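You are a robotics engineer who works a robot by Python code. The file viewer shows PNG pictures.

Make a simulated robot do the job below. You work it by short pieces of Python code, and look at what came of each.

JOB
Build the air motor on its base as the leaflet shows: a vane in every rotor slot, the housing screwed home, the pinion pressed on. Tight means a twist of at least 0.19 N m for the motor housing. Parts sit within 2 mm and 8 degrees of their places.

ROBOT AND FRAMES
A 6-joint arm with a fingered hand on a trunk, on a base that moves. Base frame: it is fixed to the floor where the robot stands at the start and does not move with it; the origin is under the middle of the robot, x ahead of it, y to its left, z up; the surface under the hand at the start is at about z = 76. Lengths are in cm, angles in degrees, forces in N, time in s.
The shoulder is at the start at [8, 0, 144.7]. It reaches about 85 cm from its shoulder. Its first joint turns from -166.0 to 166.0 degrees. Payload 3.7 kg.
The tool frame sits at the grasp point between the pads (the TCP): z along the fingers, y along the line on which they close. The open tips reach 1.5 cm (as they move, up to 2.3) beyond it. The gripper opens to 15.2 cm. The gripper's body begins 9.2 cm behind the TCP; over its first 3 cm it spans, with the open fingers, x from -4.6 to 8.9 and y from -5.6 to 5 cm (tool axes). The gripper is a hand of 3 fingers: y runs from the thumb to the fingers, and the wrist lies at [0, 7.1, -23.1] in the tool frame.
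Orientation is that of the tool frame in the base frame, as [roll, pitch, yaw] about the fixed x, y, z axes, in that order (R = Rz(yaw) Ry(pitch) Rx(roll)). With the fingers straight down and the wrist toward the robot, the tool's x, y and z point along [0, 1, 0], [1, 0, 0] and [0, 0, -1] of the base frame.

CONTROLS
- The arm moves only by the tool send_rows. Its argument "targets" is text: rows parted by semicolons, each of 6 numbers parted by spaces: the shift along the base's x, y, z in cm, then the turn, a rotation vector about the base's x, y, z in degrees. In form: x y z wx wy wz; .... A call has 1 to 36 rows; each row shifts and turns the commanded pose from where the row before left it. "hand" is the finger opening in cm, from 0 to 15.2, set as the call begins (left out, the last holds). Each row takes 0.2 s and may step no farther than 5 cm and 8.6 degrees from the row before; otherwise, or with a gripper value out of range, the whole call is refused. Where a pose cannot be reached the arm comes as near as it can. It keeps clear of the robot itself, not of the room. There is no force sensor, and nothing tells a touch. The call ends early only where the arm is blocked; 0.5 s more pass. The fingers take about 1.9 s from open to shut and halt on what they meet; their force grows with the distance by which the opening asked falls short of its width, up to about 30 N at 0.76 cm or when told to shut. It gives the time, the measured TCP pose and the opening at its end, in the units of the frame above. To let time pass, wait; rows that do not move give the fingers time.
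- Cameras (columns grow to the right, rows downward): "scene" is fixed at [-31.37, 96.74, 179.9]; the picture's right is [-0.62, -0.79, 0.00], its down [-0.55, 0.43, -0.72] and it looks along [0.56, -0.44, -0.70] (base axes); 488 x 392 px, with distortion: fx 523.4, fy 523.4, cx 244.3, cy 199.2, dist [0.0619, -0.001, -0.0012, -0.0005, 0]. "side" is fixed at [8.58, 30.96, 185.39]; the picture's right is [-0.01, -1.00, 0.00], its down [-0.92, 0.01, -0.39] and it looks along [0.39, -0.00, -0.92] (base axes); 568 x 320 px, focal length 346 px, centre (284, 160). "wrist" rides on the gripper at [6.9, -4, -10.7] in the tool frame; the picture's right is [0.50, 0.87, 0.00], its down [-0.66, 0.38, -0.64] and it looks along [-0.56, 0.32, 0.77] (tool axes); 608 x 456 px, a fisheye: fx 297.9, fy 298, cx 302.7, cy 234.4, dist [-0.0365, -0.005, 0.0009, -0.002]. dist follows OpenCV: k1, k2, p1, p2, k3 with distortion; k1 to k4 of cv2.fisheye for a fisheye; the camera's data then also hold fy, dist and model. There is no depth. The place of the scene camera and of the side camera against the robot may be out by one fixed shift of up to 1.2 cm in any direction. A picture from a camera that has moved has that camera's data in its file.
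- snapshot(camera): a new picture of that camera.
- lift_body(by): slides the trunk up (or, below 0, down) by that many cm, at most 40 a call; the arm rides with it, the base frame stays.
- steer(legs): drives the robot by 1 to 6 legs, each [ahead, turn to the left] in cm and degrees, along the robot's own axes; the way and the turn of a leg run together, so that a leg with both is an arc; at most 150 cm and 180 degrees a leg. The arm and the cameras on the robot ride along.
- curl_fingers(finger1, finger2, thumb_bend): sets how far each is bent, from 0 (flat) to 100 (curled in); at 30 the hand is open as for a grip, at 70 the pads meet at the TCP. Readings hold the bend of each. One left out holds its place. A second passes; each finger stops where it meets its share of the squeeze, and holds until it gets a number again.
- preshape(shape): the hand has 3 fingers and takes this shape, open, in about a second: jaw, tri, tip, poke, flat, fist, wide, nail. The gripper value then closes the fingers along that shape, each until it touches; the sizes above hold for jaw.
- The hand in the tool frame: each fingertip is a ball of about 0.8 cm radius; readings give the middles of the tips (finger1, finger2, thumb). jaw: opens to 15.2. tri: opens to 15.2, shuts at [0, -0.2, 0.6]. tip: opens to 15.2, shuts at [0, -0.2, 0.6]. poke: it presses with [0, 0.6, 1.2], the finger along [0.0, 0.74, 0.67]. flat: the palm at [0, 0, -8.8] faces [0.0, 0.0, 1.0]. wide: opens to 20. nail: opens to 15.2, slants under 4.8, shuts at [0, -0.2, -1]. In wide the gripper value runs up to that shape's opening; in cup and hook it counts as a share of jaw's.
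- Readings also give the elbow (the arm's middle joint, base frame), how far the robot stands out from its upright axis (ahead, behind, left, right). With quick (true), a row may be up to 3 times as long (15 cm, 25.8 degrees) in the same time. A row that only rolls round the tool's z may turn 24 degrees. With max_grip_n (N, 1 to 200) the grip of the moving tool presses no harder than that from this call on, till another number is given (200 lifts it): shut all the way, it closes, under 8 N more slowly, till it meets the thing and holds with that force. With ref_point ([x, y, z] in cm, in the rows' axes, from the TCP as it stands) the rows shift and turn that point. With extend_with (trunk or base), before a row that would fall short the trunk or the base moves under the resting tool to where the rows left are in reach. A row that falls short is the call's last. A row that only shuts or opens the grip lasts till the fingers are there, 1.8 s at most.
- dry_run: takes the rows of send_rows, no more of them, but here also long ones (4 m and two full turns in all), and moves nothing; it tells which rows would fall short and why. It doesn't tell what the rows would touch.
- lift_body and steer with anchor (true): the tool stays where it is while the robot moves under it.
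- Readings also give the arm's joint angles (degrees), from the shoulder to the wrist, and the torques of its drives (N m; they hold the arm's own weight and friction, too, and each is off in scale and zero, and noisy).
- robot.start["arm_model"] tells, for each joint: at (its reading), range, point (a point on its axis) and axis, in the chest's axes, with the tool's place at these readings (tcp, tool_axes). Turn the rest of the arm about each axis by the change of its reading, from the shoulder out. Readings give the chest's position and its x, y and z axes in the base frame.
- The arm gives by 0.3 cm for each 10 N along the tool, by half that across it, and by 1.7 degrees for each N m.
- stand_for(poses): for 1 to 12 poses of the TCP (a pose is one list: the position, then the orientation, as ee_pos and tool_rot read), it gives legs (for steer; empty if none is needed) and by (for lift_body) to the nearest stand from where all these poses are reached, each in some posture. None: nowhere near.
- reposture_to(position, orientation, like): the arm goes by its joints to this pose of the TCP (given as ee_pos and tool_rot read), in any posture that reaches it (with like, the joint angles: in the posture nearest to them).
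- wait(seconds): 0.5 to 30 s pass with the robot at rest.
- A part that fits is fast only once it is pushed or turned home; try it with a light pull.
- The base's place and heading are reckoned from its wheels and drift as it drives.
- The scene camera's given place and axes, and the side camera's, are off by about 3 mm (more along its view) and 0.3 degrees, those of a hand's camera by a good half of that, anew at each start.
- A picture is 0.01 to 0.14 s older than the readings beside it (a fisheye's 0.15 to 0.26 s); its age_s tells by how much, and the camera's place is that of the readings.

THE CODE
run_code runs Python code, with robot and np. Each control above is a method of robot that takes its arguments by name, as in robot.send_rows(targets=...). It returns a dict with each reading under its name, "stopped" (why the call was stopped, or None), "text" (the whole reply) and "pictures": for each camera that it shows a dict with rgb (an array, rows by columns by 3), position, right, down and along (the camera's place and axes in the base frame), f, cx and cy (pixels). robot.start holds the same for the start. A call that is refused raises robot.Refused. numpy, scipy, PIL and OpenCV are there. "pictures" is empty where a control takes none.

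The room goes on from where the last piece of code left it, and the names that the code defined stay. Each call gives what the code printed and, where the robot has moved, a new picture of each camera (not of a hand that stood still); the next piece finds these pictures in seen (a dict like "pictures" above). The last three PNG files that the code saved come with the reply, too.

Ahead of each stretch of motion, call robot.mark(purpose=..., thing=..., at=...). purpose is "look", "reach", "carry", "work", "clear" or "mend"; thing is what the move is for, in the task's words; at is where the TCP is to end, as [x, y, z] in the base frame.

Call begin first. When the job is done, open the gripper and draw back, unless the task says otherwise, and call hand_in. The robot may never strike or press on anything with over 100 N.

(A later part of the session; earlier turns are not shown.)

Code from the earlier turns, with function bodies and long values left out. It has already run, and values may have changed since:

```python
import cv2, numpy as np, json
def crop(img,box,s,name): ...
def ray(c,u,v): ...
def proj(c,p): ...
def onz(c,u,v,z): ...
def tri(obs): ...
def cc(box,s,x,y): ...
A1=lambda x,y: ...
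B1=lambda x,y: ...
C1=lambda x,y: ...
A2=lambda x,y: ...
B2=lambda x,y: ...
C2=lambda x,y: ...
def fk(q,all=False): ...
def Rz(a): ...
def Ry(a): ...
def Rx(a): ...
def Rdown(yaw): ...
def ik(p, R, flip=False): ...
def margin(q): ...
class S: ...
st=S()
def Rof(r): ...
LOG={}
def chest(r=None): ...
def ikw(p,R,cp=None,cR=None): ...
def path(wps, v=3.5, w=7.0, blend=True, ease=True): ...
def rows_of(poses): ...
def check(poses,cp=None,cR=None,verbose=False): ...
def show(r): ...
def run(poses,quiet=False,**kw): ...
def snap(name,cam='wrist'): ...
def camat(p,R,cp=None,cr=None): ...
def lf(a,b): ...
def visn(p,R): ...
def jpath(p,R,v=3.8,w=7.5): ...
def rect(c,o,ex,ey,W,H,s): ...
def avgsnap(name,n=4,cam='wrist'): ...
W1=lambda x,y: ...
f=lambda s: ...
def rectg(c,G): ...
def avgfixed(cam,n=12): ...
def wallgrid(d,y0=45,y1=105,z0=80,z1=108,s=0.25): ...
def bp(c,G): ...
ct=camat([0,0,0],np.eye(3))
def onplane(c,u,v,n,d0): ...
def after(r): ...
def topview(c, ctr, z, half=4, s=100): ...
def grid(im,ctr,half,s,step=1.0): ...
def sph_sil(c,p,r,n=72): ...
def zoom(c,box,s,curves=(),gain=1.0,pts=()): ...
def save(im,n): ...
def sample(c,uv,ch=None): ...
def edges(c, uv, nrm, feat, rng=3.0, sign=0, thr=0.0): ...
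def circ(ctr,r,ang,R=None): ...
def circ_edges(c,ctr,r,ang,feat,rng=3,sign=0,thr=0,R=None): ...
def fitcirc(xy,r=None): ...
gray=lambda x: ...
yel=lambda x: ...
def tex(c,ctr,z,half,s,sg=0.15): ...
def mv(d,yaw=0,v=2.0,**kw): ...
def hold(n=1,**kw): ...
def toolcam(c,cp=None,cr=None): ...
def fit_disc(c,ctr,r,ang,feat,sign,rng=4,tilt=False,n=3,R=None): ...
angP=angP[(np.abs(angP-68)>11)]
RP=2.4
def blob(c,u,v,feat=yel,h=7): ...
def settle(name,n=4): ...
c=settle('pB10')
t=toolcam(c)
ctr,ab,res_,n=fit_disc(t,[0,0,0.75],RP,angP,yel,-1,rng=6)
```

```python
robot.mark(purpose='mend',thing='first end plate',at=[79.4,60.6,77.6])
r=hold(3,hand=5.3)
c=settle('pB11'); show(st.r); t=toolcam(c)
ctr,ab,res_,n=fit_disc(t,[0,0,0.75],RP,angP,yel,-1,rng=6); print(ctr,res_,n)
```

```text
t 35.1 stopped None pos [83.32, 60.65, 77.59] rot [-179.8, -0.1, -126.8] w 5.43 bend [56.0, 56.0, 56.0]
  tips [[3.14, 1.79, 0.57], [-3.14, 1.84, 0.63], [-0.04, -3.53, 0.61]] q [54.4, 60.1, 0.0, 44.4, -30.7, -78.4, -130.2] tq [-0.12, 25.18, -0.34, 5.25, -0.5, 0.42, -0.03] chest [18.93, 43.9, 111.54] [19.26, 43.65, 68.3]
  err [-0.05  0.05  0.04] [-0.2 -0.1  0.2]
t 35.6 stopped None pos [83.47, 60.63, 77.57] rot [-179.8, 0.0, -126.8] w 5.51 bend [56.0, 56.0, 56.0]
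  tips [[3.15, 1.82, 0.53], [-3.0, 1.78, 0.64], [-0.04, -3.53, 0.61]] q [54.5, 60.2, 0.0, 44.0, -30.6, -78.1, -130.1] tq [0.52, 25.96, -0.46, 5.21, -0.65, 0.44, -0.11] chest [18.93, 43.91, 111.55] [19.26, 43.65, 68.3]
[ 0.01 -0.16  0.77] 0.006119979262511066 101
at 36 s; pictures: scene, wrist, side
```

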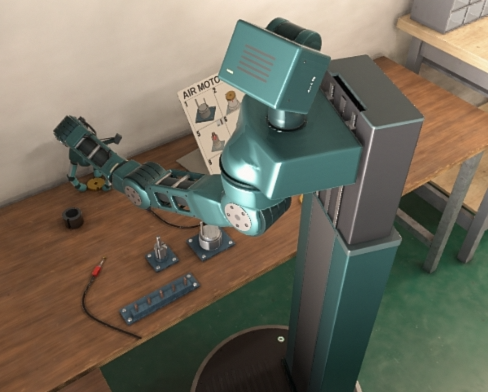

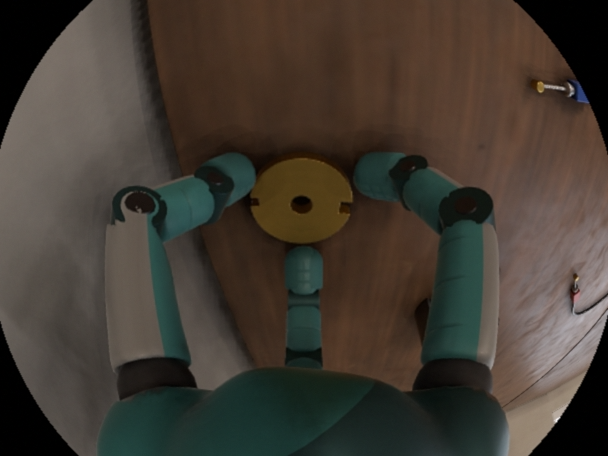

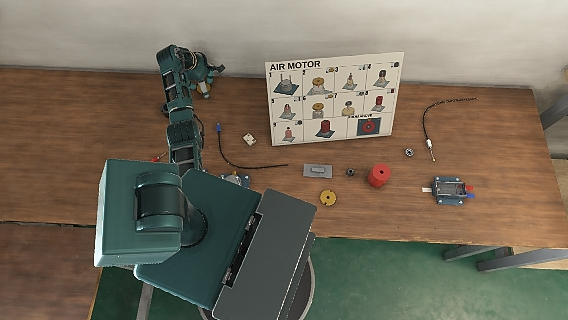

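```python
p0=st.p.copy()
r=run([(p0+[-0.5,-0.15,0.03],st.R),(p0+[-1.6,-0.5,0.03],st.R),(p0+[-2.8,-0.85,0.03],st.R),(p0+[-3.7,-1.1,0.03],st.R),(p0+[-4.0,-1.2,0.03],st.R),(p0+[-3.9,-1.15,0.5],st.R),(p0+[-3.8,-1.1,1.7],st.R)])
r=robot.preshape(shape='nail'); after(r)
r=hold(1,hand=5.6)
c=settle('pB12'); show(st.r); t=toolcam(c)
ctr,ab,res_,n=fit_disc(t,[0,0,2.4],RP,angP,yel,-1,rng=7); print(ctr,res_,n)
save(zoom(t,(110,110,500,370),3.5,[proj(t,circ(ctr,RP,np.arange(0,361,3)))]+[proj(t,sph_sil(t,x,0.8)) for x in c['tips']],1.5),'a.png')
```

```text
t 37.4 stopped None pos [79.69, 59.67, 79.21] rot [-179.8, 0.0, -126.8] w 5.2 bend [56.0, 56.0, 56.0]
  tips [[2.97, 1.73, 0.58], [-2.98, 1.71, 0.64], [-0.04, -3.53, 0.61]] q [54.5, 51.7, 0.0, 66.6, -29.9, -90.1, -137.2] tq [-0.29, 24.45, -0.21, 4.88, -0.64, 0.46, -0.12] chest [18.93, 43.91, 111.54] [19.26, 43.65, 68.3]
  err [ 0.12  0.17 -0.04] [-0.12 -0.16  0.2 ]
t 38.3 stopped None pos [79.72, 59.68, 79.19] rot [-179.8, 0.0, -126.8] w 14.35 bend [31.0, 31.0, 32.0]
  tips [[7.27, 4.04, 0.68], [-7.15, 4.14, 0.71], [-0.06, -8.34, 0.73]] q [54.5, 51.7, 0.0, 66.5, -29.9, -90.1, -137.1] tq [0.0, 24.2, -0.33, 5.12, -0.65, 0.48, -0.09] chest [18.94, 43.91, 111.55] [19.26, 43.65, 68.3]
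t 40.7 stopped None pos [79.71, 59.68, 79.19] rot [-179.8, 0.0, -126.8] w 5.65 bend [60.0, 60.0, 48.0]
  tips [[2.83, 1.57, -0.59], [-2.9, 1.59, -0.61], [0.05, -3.6, -0.21]] q [54.5, 51.7, 0.0, 66.5, -29.9, -90.1, -137.1] tq [0.12, 24.06, -0.48, 5.15, -0.61, 0.48, -0.11] chest [18.94, 43.91, 111.55] [19.26, 43.65, 68.3]
  err [ 0.14  0.18 -0.06] [-0.12 -0.16  0.2 ]
t 41.2 stopped None pos [79.71, 59.68, 79.19] rot [-179.8, 0.0, -126.8] w 5.47 bend [58.0, 58.0, 45.0]
  tips [[3.12, 1.79, -0.49], [-3.08, 1.84, -0.47], [0.02, -3.62, -0.5]] q [54.5, 51.7, 0.0, 66.5, -29.9, -90.1, -137.1] tq [0.1, 24.2, -0.21, 5.1, -0.63, 0.47, -0.11] chest [18.94, 43.91, 111.55] [19.26, 43.65, 68.3]
[0.27 0.23 2.65] 0.04288137211038823 55
at 41 s; pictures: scene, wrist, side, a.png
```

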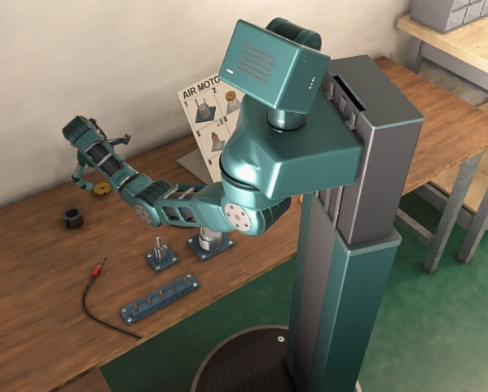

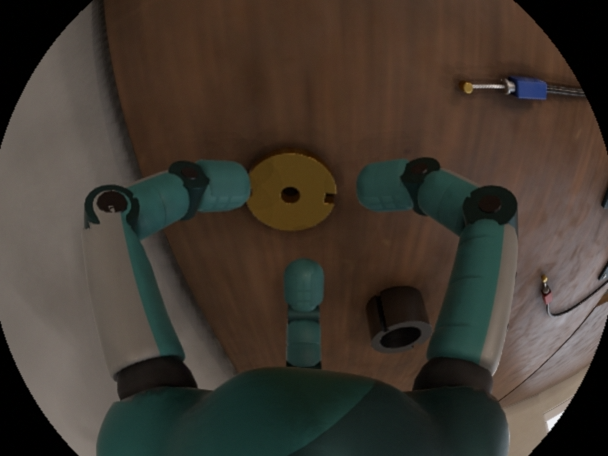

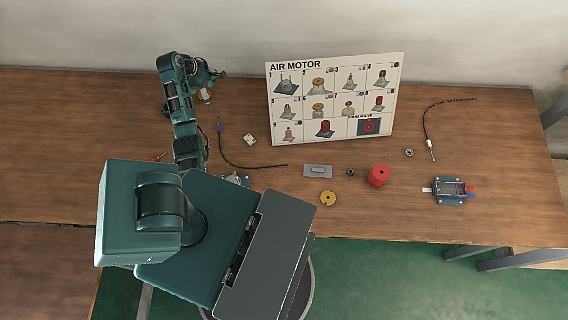

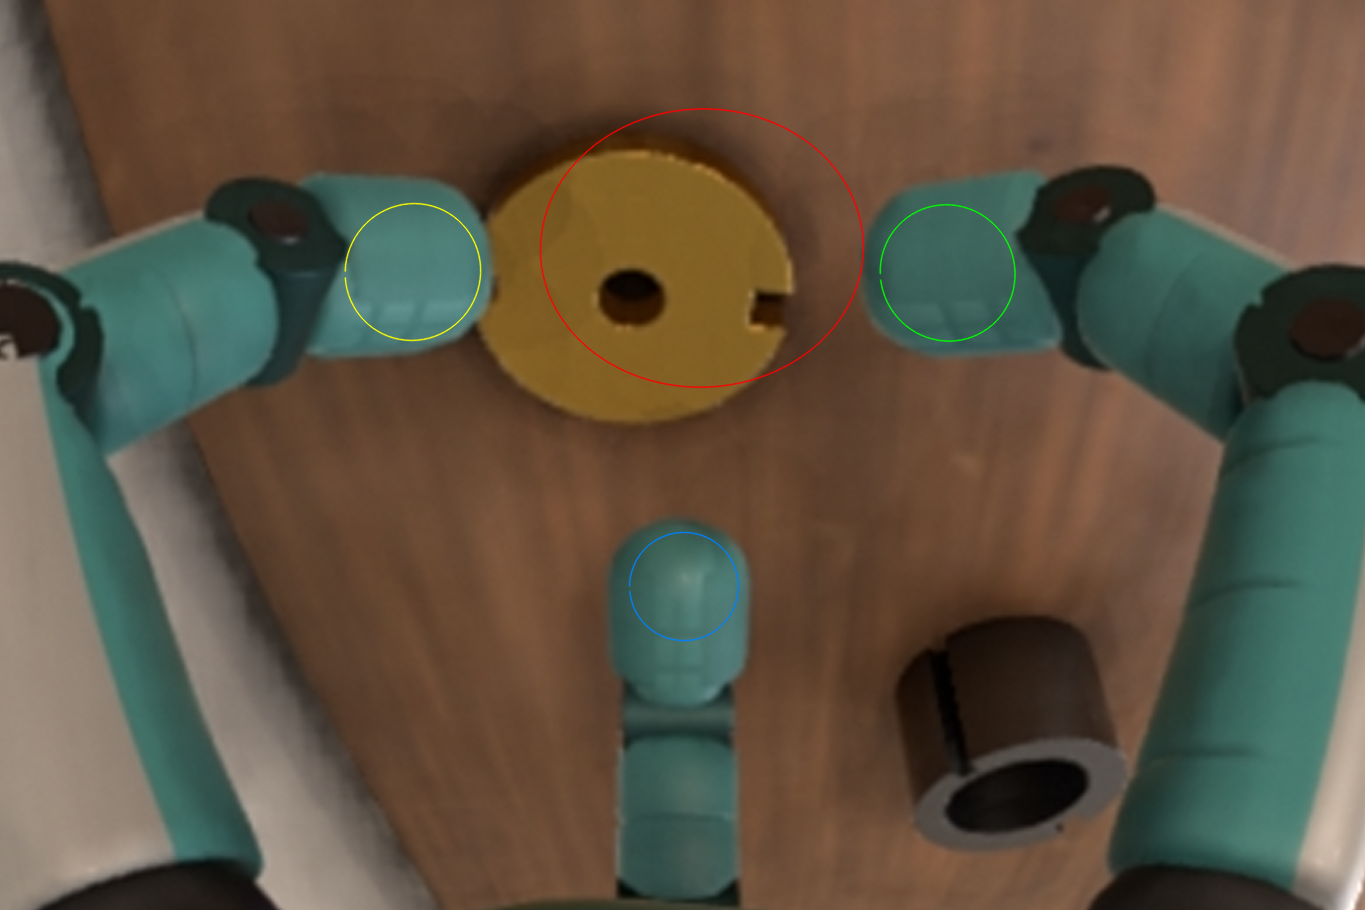

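```python
angQ=np.r_[np.arange(80,235,2),np.arange(290,375,2)]
ctr,ab,res_,n=fit_disc(t,onz(t,290.5,195,2.4),RP,angQ,yel,-1,rng=4); print(ctr,res_,n,st.R@ctr)
for x in (0.9,): print('PIP,DIP',onplane(ct,[111,189],[202,172],[1,0,0],x))
d=st.R@ctr; dz=-(ctr[2]+0.6-0.35)
robot.mark(purpose='reach',thing='first end plate',at=list(np.round(st.p+[d[0],d[1],dz],1)))
p0=st.p.copy()
r=run([(p0+[d[0]*.6,d[1]*.6,dz*0.25],st.R),(p0+[d[0],d[1],dz*0.6],st.R),(p0+[d[0],d[1],dz*0.88],st.R),(p0+[d[0],d[1],dz],st.R)])
c=settle('pB13'); show(st.r); t=toolcam(c)
ctr,ab,res_,n=fit_disc(t,[0,0,-0.2],RP,angP,yel,-1,rng=6); print(ctr,res_,n,st.R@ctr)
save(zoom(t,(190,130,420,310),5,[proj(t,circ(ctr,RP,np.arange(0,361,3)))]+[proj(t,sph_sil(t,x,0.8)) for x in c['tips']],1.5),'a.png')
```

```text
[-0.71 -0.42  2.39] 0.009760891136424199 120 [ 0.76  0.32 -2.39]
PIP,DIP [[ 0.9  -6.74 -4.85]
 [ 0.9  -5.17 -1.93]]
t 42.5 stopped None pos [80.44, 59.84, 76.81] rot [-179.8, 0.0, -126.8] w 5.47 bend [58.0, 58.0, 45.0]
  tips [[3.12, 1.79, -0.49], [-3.08, 1.84, -0.47], [0.02, -3.62, -0.5]] q [54.5, 51.7, 0.0, 60.6, -30.1, -85.0, -134.2] tq [0.3, 23.79, -0.24, 5.62, -0.63, 0.39, -0.13] chest [18.94, 43.91, 111.55] [19.26, 43.65, 68.3]
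  err [0.11 0.02 0.2 ] [-0.12 -0.16  0.2 ]
t 43.0 stopped None pos [80.44, 59.84, 76.81] rot [-179.8, 0.0, -126.8] w 5.47 bend [58.0, 58.0, 45.0]
  tips [[3.12, 1.79, -0.49], [-3.08, 1.84, -0.47], [0.02, -3.62, -0.5]] q [54.5, 51.7, 0.0, 60.6, -30.1, -85.0, -134.2] tq [0.21, 24.32, -0.35, 5.3, -0.62, 0.44, -0.1] chest [18.94, 43.91, 111.55] [19.26, 43.65, 68.3]
[-0.12  0.1  -0.04] 0.005951127302838977 101 [-0.01  0.16  0.04]
at 43 s; pictures: scene, wrist, side, a.png
```

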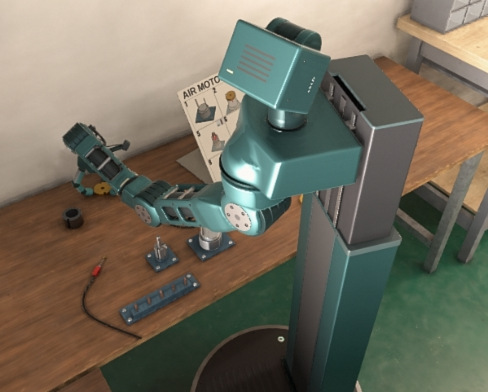

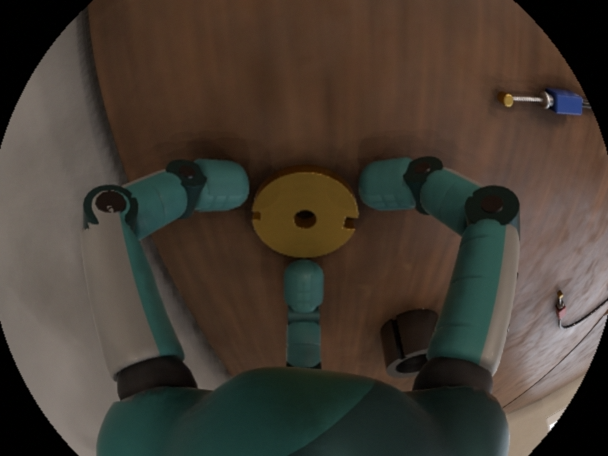

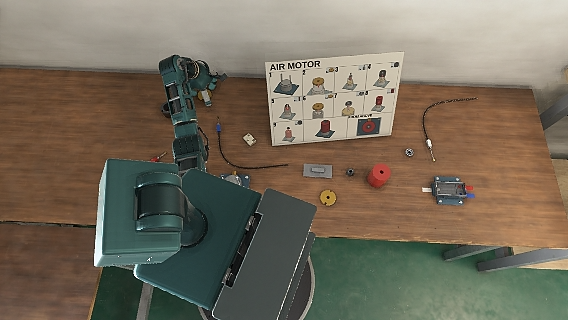

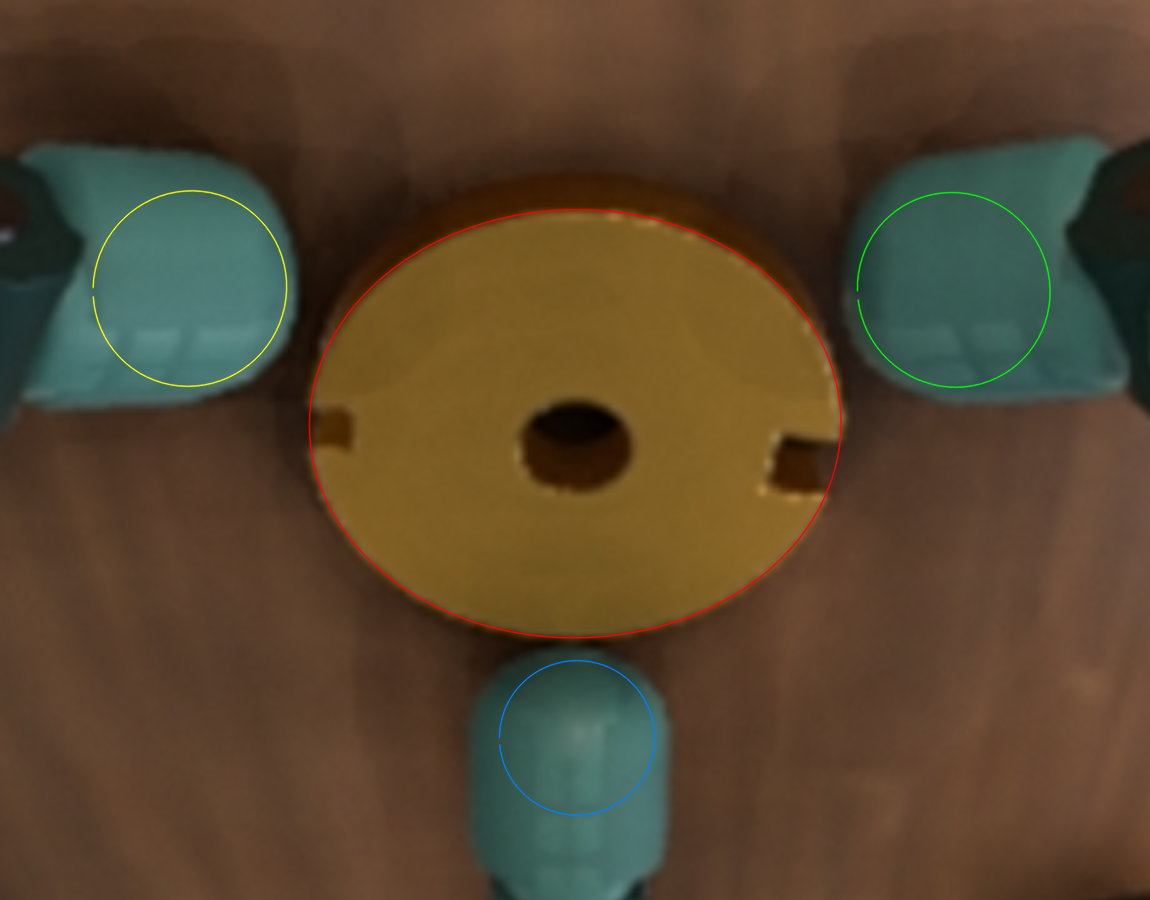

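```python
r=run([(st.p+[0,0.1,-0.38],st.R)])
```

```text
t 43.5 stopped None pos [80.45, 59.95, 76.36] rot [-179.7, -0.1, -126.8] w 5.47 bend [58.0, 58.0, 45.0]
  tips [[3.12, 1.79, -0.49], [-3.08, 1.84, -0.47], [0.02, -3.62, -0.5]] q [54.5, 51.7, 0.0, 59.8, -30.2, -84.4, -133.9] tq [-0.81, 22.74, -0.29, 4.62, -0.33, 0.5, 0.09] chest [18.9, 43.9, 111.55] [19.26, 43.65, 68.3]
  err [0.12 0.03 0.13] [-0.26 -0.18  0.2 ]
at 43 s; pictures: scene, wrist, side
```

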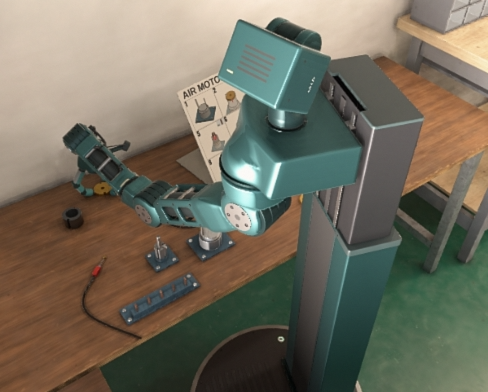

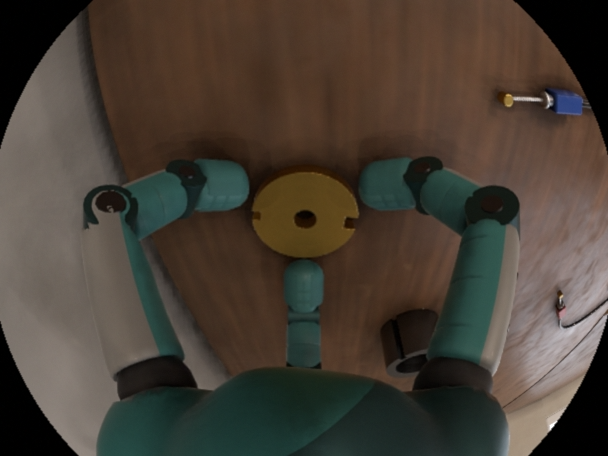

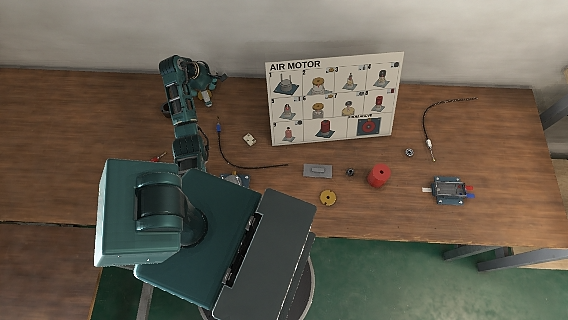

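```python
r=run([(st.p+[0,0,-0.07],st.R),(st.p+[0,0,-0.14],st.R),(st.p+[0,0,-0.16],st.R)],hand=0,max_grip_n=5)
c=settle('pB14'); show(st.r); t=toolcam(c)
ctr,ab,res_,n=fit_disc(t,[0,0,-0.5],RP,angP,yel,-1,rng=6); print(ctr,res_,n,fit_disc(t,ctr,RP,angP,yel,-1,tilt=True))
save(zoom(t,(190,130,420,310),5,[proj(t,circ(ctr,RP,np.arange(0,361,3)))]+[proj(t,sph_sil(t,x,0.8)) for x in c['tips']],1.5),'a.png')
```

```text
t 44.5 stopped None pos [80.54, 59.99, 76.15] rot [-179.7, 0.0, -126.8] w 4.69 bend [63.0, 63.0, 49.0]
  tips [[2.63, 1.48, -1.04], [-2.6, 1.48, -0.96], [0.01, -3.19, -0.72]] q [54.4, 51.4, 0.0, 59.8, -30.2, -84.1, -133.6] tq [0.53, 22.58, -0.35, 5.04, -0.62, 0.39, -0.1] chest [18.91, 43.91, 111.55] [19.26, 43.65, 68.3]
  err [0.21 0.07 0.08] [-0.18 -0.24  0.2 ]
t 45.0 stopped None pos [80.53, 60.0, 76.14] rot [-179.8, 0.0, -126.8] w 4.66 bend [63.0, 63.0, 49.0]
  tips [[2.63, 1.48, -1.04], [-2.6, 1.48, -0.96], [0.03, -3.17, -0.91]] q [54.4, 51.5, 0.0, 59.7, -30.1, -84.1, -133.6] tq [0.6, 23.27, -0.33, 4.78, -0.66, 0.35, -0.14] chest [18.91, 43.91, 111.55] [19.26, 43.65, 68.3]
[-0.04 -0.07 -0.65] 0.006506604284927775 98 (array([-0.06, -0.06, -0.62]), array([-0.04, -0.42]), np.float64(0.006570888672654096), 97)
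at 45 s; pictures: scene, wrist, side, a.png
```

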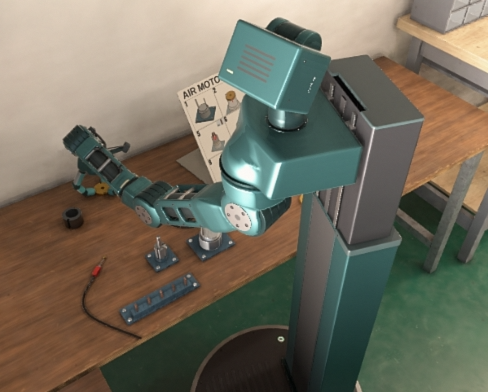

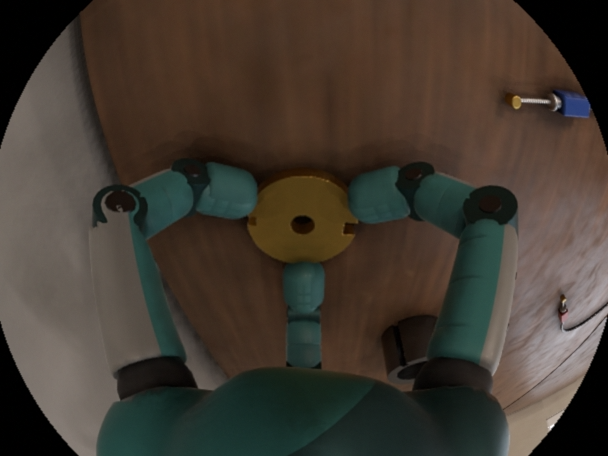

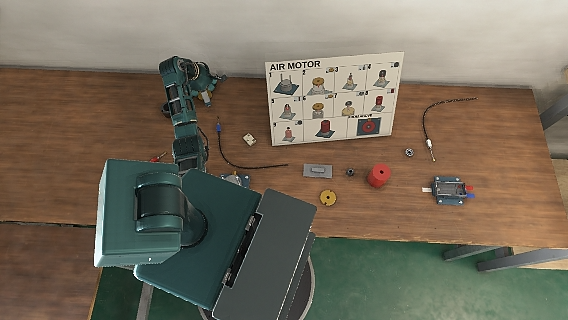

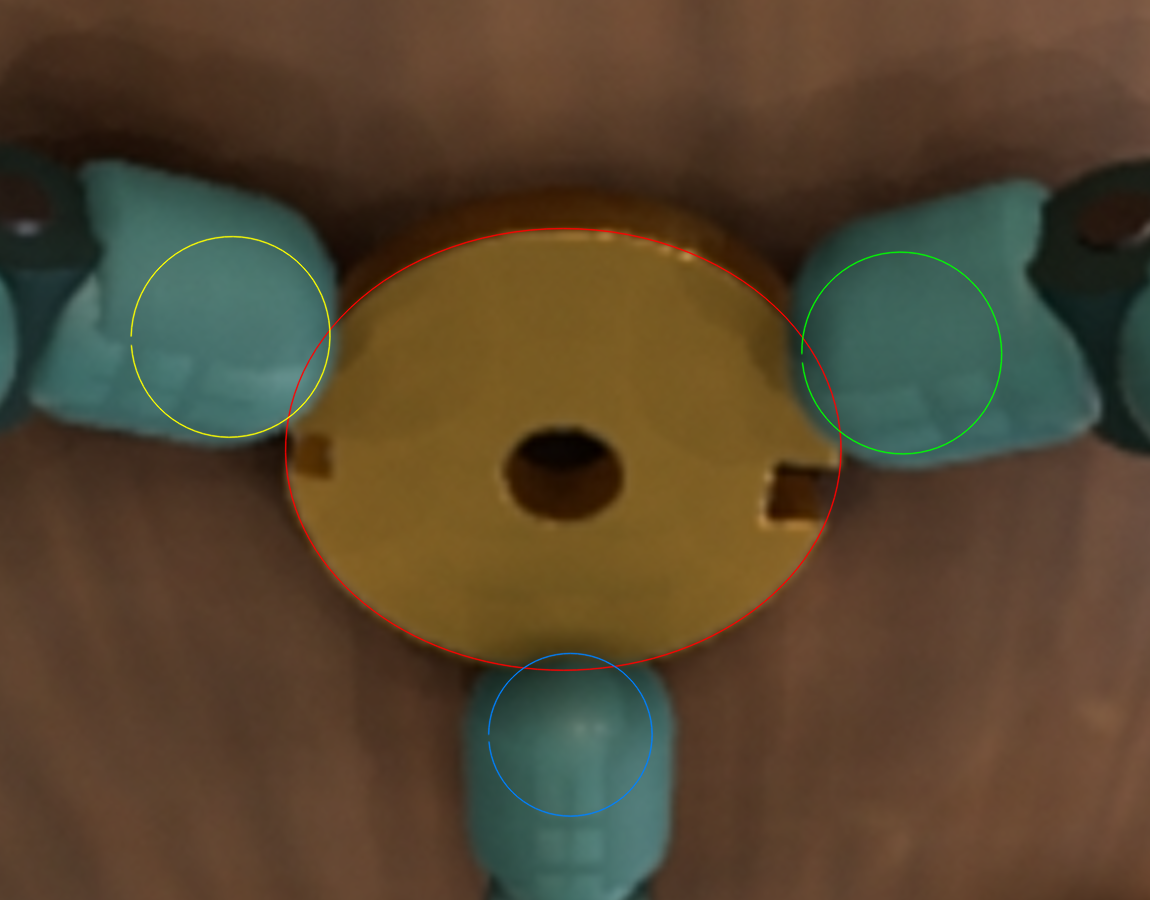

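```python
robot.mark(purpose='carry',thing='first end plate',at=[44.5,47.7,80.2])
r=run([(st.p+[0,0,0.3],st.R),(st.p+[0,0,0.8],st.R),(st.p+[0,0,1.4],st.R)])
c=settle('pB15'); show(st.r); t=toolcam(c)
ctr,ab,res_,n=fit_disc(t,[0,0,-0.6],RP,angP,yel,-1,rng=6); print(ctr,res_,n,fit_disc(t,ctr,RP,angP,yel,-1,tilt=True))
save(zoom(t,(190,130,420,310),5,[proj(t,circ(ctr,RP,np.arange(0,361,3)))]+[proj(t,sph_sil(t,x,0.8)) for x in c['tips']],1.5),'a.png')
```

```text
t 46.1 stopped None pos [80.5, 59.96, 77.47] rot [-179.8, 0.0, -126.8] w 4.5 bend [64.0, 64.0, 50.0]
  tips [[2.47, 1.35, -1.0], [-2.5, 1.4, -1.0], [-0.04, -3.11, -0.93]] q [54.4, 52.2, 0.0, 61.3, -30.1, -86.1, -134.7] tq [-0.89, 26.32, -0.47, 5.28, -0.82, 0.43, -0.04] chest [18.95, 43.91, 111.54] [19.26, 43.65, 68.3]
  err [0.17 0.04 0.  ] [-0.12 -0.16  0.2 ]
t 46.6 stopped None pos [80.54, 60.03, 77.57] rot [-179.8, 0.0, -126.8] w 4.18 bend [64.0, 64.0, 50.0]
  tips [[2.47, 1.35, -1.0], [-2.5, 1.4, -1.0], [-0.04, -3.11, -0.93]] q [54.3, 52.3, 0.0, 61.2, -30.1, -86.1, -134.6] tq [0.18, 25.47, -0.22, 5.62, -0.7, 0.52, -0.14] chest [18.96, 43.91, 111.55] [19.26, 43.65, 68.3]
[ 0.04 -0.16 -0.32] 0.010756865906688784 95 (array([-0.01, -0.16, -0.25]), array([-1.48, -0.16]), np.float64(0.0064391236886254255), 95)
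at 47 s; pictures: scene, wrist, side, a.png
```

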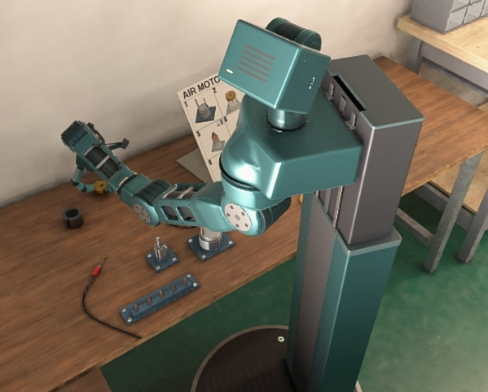

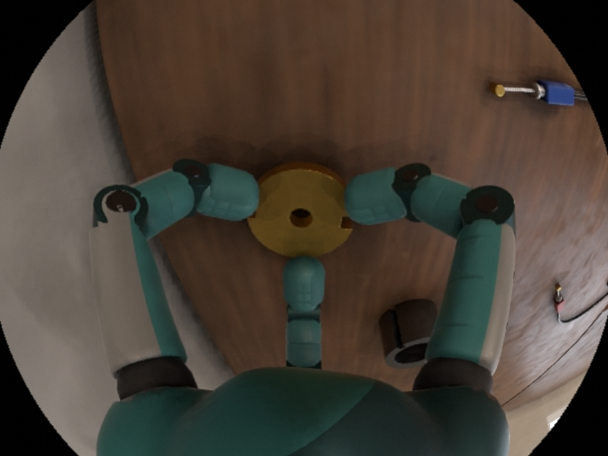

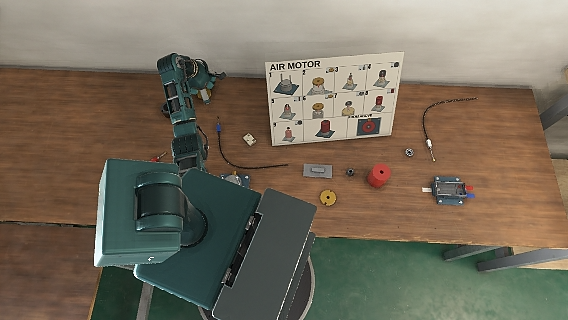

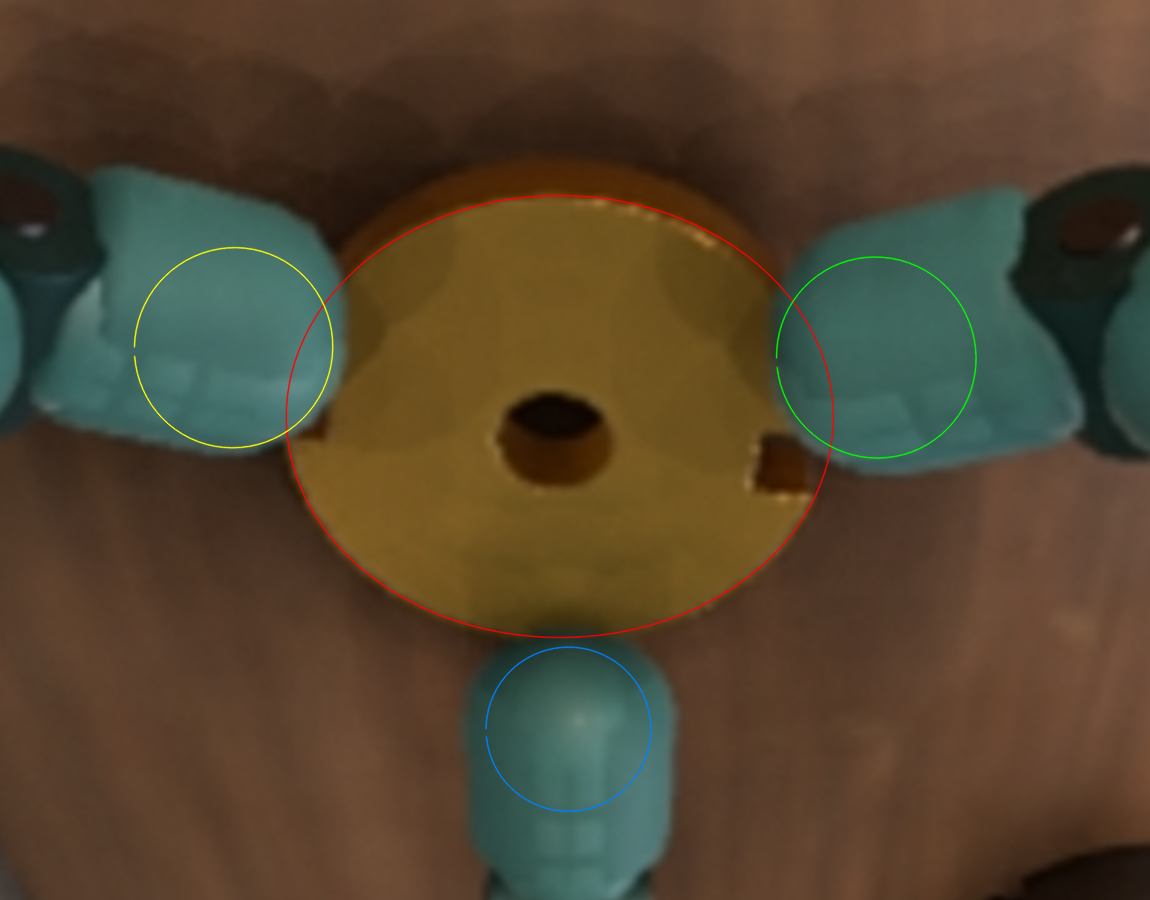

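```python
r=robot.wait(seconds=1.5); after(r)
c=avgsnap('pB16'); t=toolcam(c)
ctr,ab,res_,n=fit_disc(t,[0,-0.1,-0.3],RP,angP,yel,-1,rng=6); print(ctr,res_,n,fit_disc(t,ctr,RP,angP,yel,-1,tilt=True))
```

```text
t 48.1 stopped None pos [80.46, 59.93, 77.49] rot [-179.8, 0.0, -126.8] w 1.75 bend [72.0, 72.0, 58.0]
  tips [[1.41, 0.78, -1.05], [-1.39, 0.77, -1.05], [0.05, -1.74, -1.04]] q [54.3, 52.2, 0.0, 61.4, -30.1, -86.2, -134.7] tq [0.18, 24.27, -0.34, 5.27, -0.65, 0.44, -0.1] chest [18.94, 43.91, 111.55] [19.26, 43.65, 68.3]
[ 0.35 -0.28 -0.51] 0.02412439365239738 67 (array([ 0.26, -0.23, -0.16]), array([-0.69,  4.69]), np.float64(0.014889323993045878), 47)
at 49 s; pictures: scene, wrist, side
```

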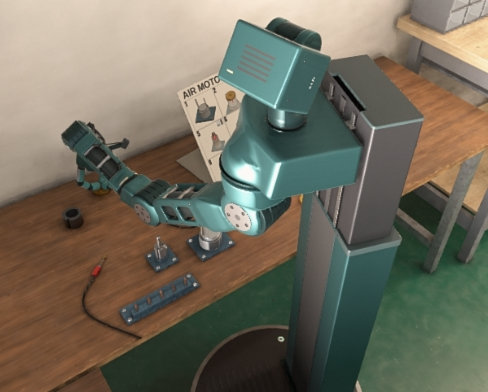

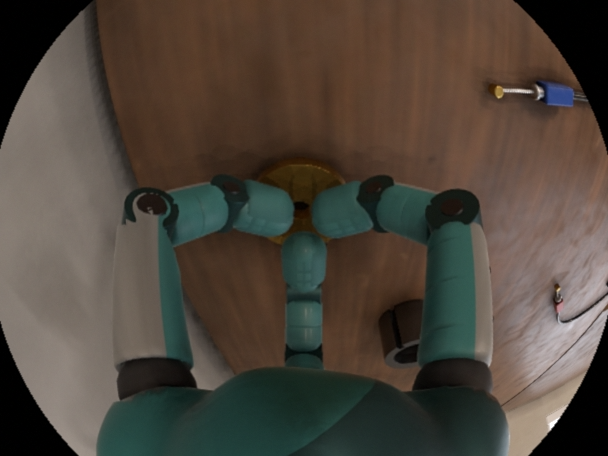

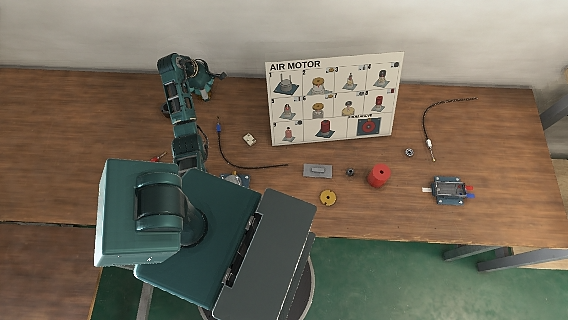

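```python
robot.mark(purpose='mend',thing='first end plate',at=[80.5,59.9,76.0])
r=hold(1,hand=5.0)
c=settle('pB17'); show(st.r); t=toolcam(c)
angR=np.r_[np.arange(100,215,2),np.arange(300,360,2)]
ctr,ab,res_,n=fit_disc(t,[0,-0.1,0.7],RP,angR,yel,-1,rng=6); print(ctr,res_,n,st.R@ctr)
save(zoom(t,(190,130,420,310),5,[proj(t,circ(ctr,RP,np.arange(0,361,3))),proj(t,circ(ctr+[0,0,0.7],RP,np.arange(-80,20,3))),proj(t,circ(ctr,0.47,np.arange(0,361,3))),proj(t,circ(ctr+[0,0,0.7],0.47,np.arange(90,210,3)))]+[proj(t,sph_sil(t,x,0.8)) for x in c['tips']],2.0),'a.png')
```

```text
t 49.5 stopped None pos [80.46, 59.93, 77.49] rot [-179.8, 0.0, -126.8] w 4.97 bend [61.0, 61.0, 48.0]
  tips [[2.75, 1.56, -0.8], [-2.88, 1.57, -0.82], [0.02, -3.28, -0.9]] q [54.3, 52.2, 0.0, 61.4, -30.1, -86.2, -134.7] tq [0.09, 24.46, -0.35, 5.33, -0.61, 0.44, -0.12] chest [18.94, 43.91, 111.55] [19.26, 43.65, 68.3]
  err [0.13 0.01 0.02] [-0.12 -0.16  0.2 ]
t 50.0 stopped None pos [80.46, 59.93, 77.49] rot [-179.8, 0.0, -126.8] w 4.96 bend [61.0, 61.0, 48.0]
  tips [[2.75, 1.56, -0.8], [-2.89, 1.71, -0.85], [0.02, -3.28, -0.9]] q [54.3, 52.2, 0.0, 61.4, -30.1, -86.2, -134.7] tq [0.15, 24.37, -0.36, 5.25, -0.63, 0.45, -0.12] chest [18.94, 43.91, 111.55] [19.26, 43.65, 68.3]
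[-0.24 -0.09  0.69] 0.008415696497145353 88 [ 0.21  0.14 -0.69]
at 50 s; pictures: scene, wrist, side, a.png
```

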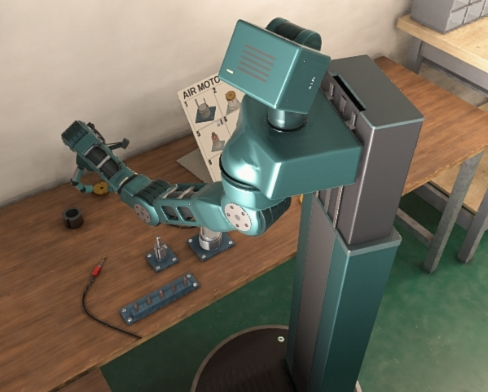

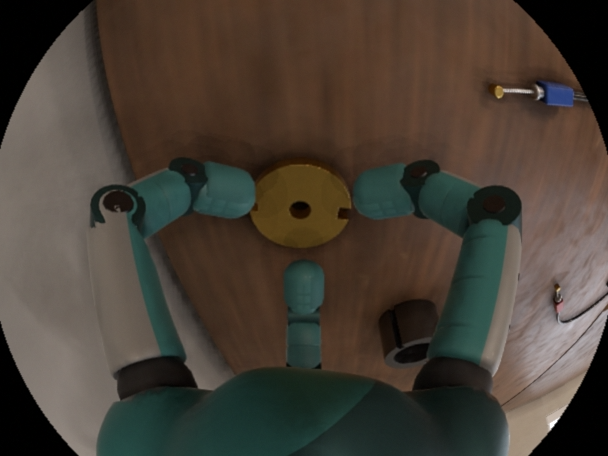

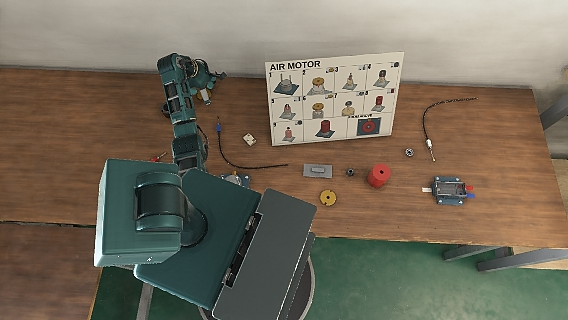

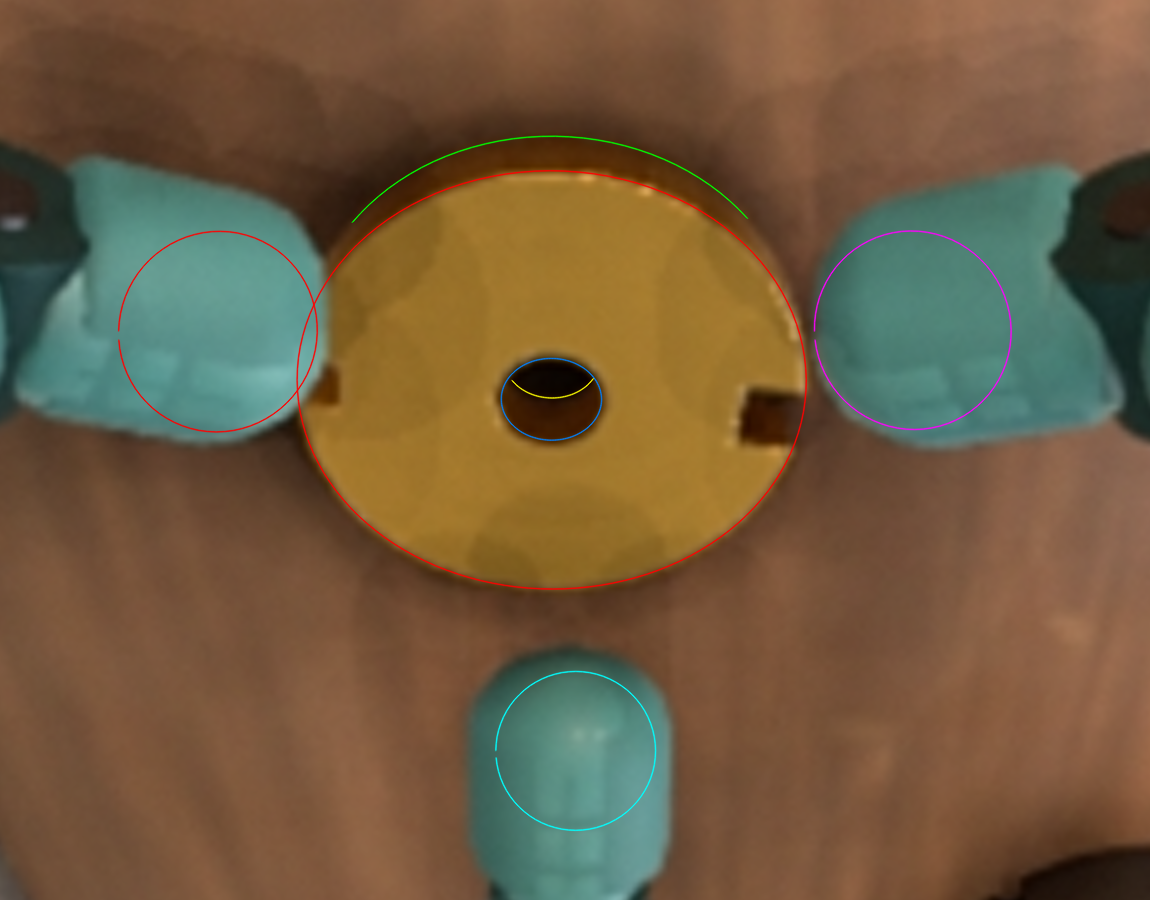

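```python
d=st.R@ctr; p0=st.p.copy()
robot.mark(purpose='reach',thing='first end plate',at=list(np.round(p0+[d[0],d[1],-1.65],1)))
r=run([(p0+[d[0],d[1],-0.45],st.R),(p0+[d[0],d[1],-0.95],st.R),(p0+[d[0],d[1],-1.35],st.R),(p0+[d[0],d[1],-1.65],st.R)])
c=settle('pB18'); show(st.r); t=toolcam(c)
ctr,ab,res_,n=fit_disc(t,[0,0,-0.75],RP,angR,yel,-1,rng=6); print(ctr,res_,n,st.R@ctr,fit_disc(t,ctr,RP,angR,yel,-1,tilt=True))
save(zoom(t,(190,130,420,310),5,[proj(t,circ(ctr,RP,np.arange(0,361,3))),proj(t,circ(ctr+[0,0,0.7],RP,np.arange(-80,20,3)))]+[proj(t,sph_sil(t,x,0.8)) for x in c['tips']],2.0),'a.png')
```

```text
t 51.0 stopped None pos [80.46, 60.2, 75.95] rot [-179.7, 0.0, -126.9] w 4.95 bend [61.0, 61.0, 48.0]
  tips [[2.75, 1.56, -0.8], [-2.94, 1.61, -0.94], [0.02, -3.28, -0.9]] q [54.3, 51.6, 0.0, 59.2, -30.3, -83.7, -133.1] tq [0.48, 20.66, -0.29, 4.42, -0.41, 0.08, -0.27] chest [18.92, 43.9, 111.55] [19.26, 43.65, 68.3]
  err [-0.09  0.14  0.13] [-0.18 -0.24  0.1 ]
t 51.5 stopped None pos [80.46, 60.19, 75.93] rot [-179.7, 0.0, -126.9] w 4.95 bend [61.0, 61.0, 48.0]
  tips [[2.75, 1.56, -0.8], [-2.94, 1.61, -0.94], [0.02, -3.28, -0.9]] q [54.3, 51.6, 0.0, 59.0, -30.2, -83.6, -133.1] tq [0.3, 21.22, -0.35, 4.44, -0.48, 0.2, -0.16] chest [18.86, 43.62, 111.44] [19.26, 43.65, 68.3]
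[-0.08 -0.06 -0.79] 0.008450982170799204 88 [0.09 0.03 0.79] (array([-0.05, -0.07, -0.84]), array([0.29, 0.34]), np.float64(0.009313803764825046), 88)
at 52 s; pictures: scene, wrist, side, a.png
```

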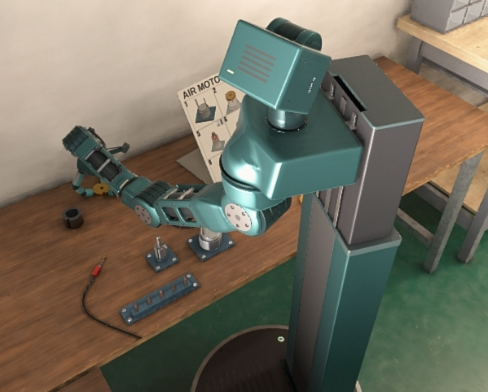

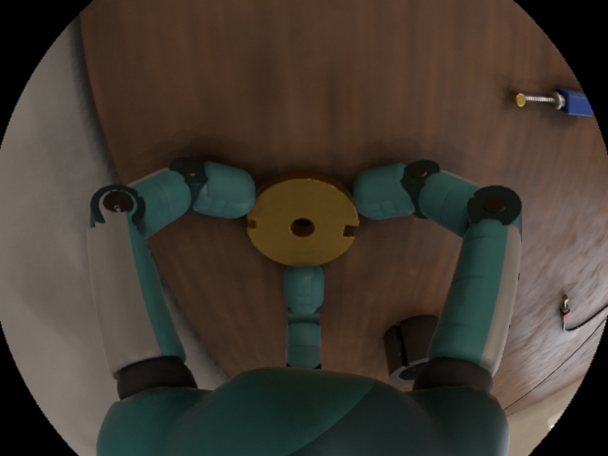

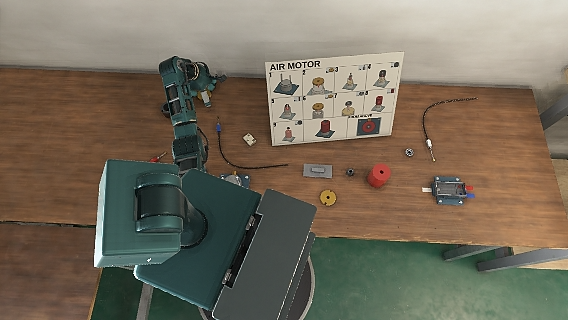

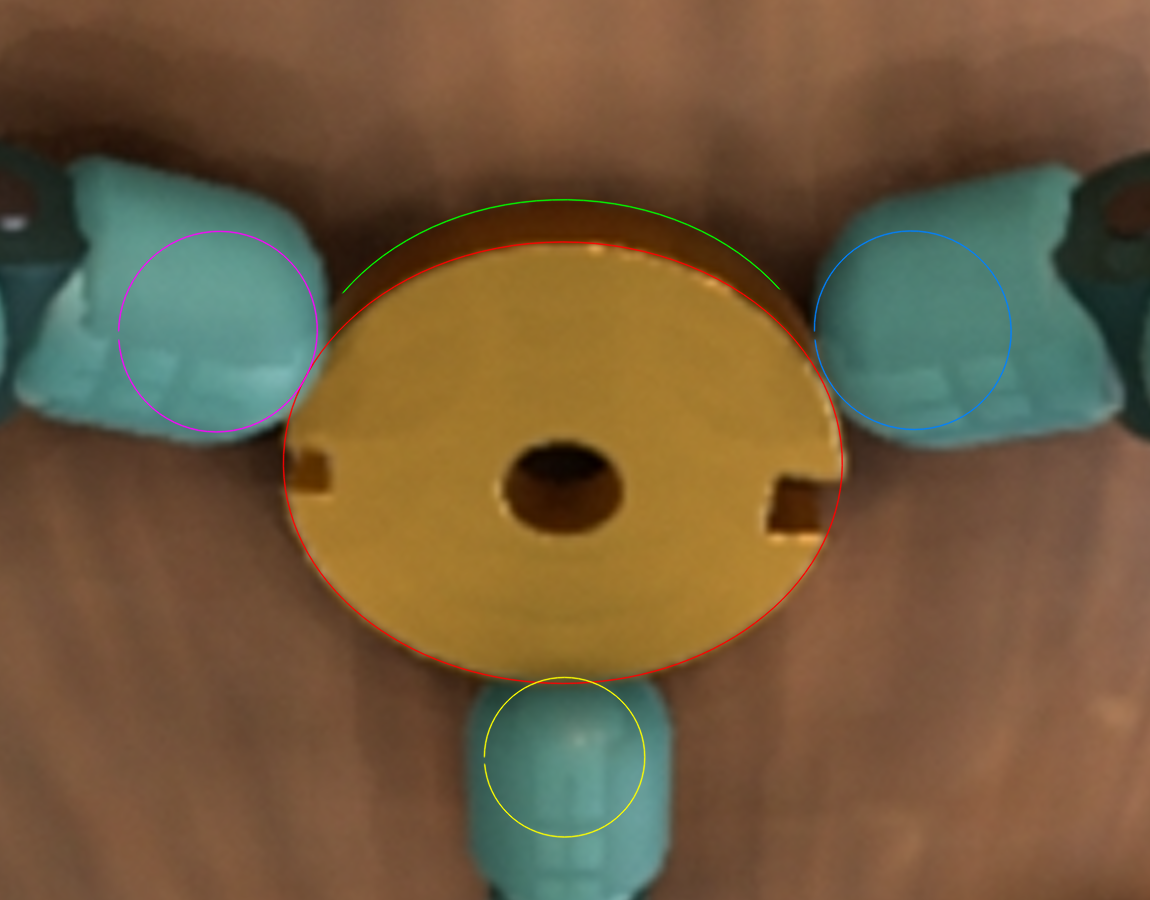

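```python
def meas_plate(name,z0=-0.8,n=2):
    c=avgsnap(name,n); t=toolcam(c)
    ctr,ab,res_,k=fit_disc(t,[0,0,z0],RP,angR,yel,-1,rng=6); c2=fit_disc(t,ctr,RP,angR,yel,-1,tilt=True)
    print(name,'t',st.r['clock'],'w',st.r['gripper_width'],ctr,round(res_,3),c2[0],c2[1],'tips',st.r['fingertips'],'tq2',st.r['joint torques'][1],st.r['ee_pos']); return ctr
r=run([(st.p+[0,0,-0.03],st.R),(st.p+[0,0,-0.06],st.R),(st.p+[0,0,-0.06],st.R)],hand=0,max_grip_n=5)
st.r=robot.wait(seconds=0.5); ctr=meas_plate('pB19')
if st.r['gripper_width']>4.55:
    robot.mark(purpose='carry',thing='first end plate',at=[44.5,47.7,80.2])
    r=run([(st.p+[0,0,0.3],st.R),(st.p+[0,0,0.6],st.R),(st.p+[0,0,0.9],st.R)])
    for i in range(3):
        st.r=robot.wait(seconds=0.5); ctr=meas_plate('pB2%d'%i,ctr[2])
        if st.r['gripper_width']<4.45: break
```

```text
t 52.6 stopped None pos [80.67, 60.15, 75.8] rot [-179.7, -0.1, -126.9] w 4.75 bend [63.0, 63.0, 49.0]
  tips [[2.7, 1.55, -0.99], [-2.71, 1.57, -1.0], [-0.07, -3.14, -1.03]] q [54.3, 51.5, 0.0, 58.9, -30.3, -83.5, -133.0] tq [-0.33, 22.08, -0.25, 4.55, -0.59, 0.21, -0.15] chest [18.95, 43.89, 111.4] [19.26, 43.65, 68.3]
  err [0.12 0.09 0.04] [-0.26 -0.18  0.1 ]
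pB19 t 53.1 w 4.75 [-0.05 -0.05 -0.94] 0.008 [-0.02 -0.05 -0.97] [0.53 0.04] tips [[2.7, 1.55, -0.99], [-2.71, 1.57, -1.0], [-0.03, -3.2, -1.02]] tq2 22.83 [80.53, 60.11, 75.85]
t 54.0 stopped None pos [80.58, 60.08, 76.69] rot [-180.0, 0.0, -127.0] w 4.71 bend [63.0, 63.0, 49.0]
  tips [[2.7, 1.55, -0.99], [-2.71, 1.57, -1.0], [-0.03, -3.2, -1.02]] q [54.4, 52.0, 0.0, 59.9, -30.1, -84.8, -133.9] tq [0.53, 26.27, -0.29, 5.33, -0.68, 0.61, -0.18] chest [18.98, 43.89, 111.4] [19.26, 43.65, 68.3]
  err [0.03 0.02 0.03] [-0. -0. -0.]
pB20 t 54.5 w 4.71 [ 0.   -0.09 -0.97] 0.013 [-0.02 -0.05 -0.92] [ 0.61 -0.88] tips [[2.7, 1.55, -0.99], [-2.71, 1.57, -1.0], [-0.03, -3.2, -1.02]] tq2 25.7 [80.61, 60.05, 76.7]
pB21 t 55.0 w 4.71 [-0.02 -0.08 -0.96] 0.015 [-0.03 -0.05 -0.91] [ 0.54 -0.94] tips [[2.7, 1.55, -0.99], [-2.71, 1.57, -1.0], [-0.03, -3.2, -1.02]] tq2 25.4 [80.61, 60.06, 76.7]
pB22 t 55.5 w 4.71 [-0.01 -0.09 -0.96] 0.01 [-0.01 -0.07 -0.94] [ 0.45 -0.48] tips [[2.7, 1.55, -0.99], [-2.71, 1.57, -1.0], [-0.03, -3.2, -1.02]] tq2 25.23 [80.61, 60.05, 76.69]
at 56 s; pictures: scene, wrist, side
```

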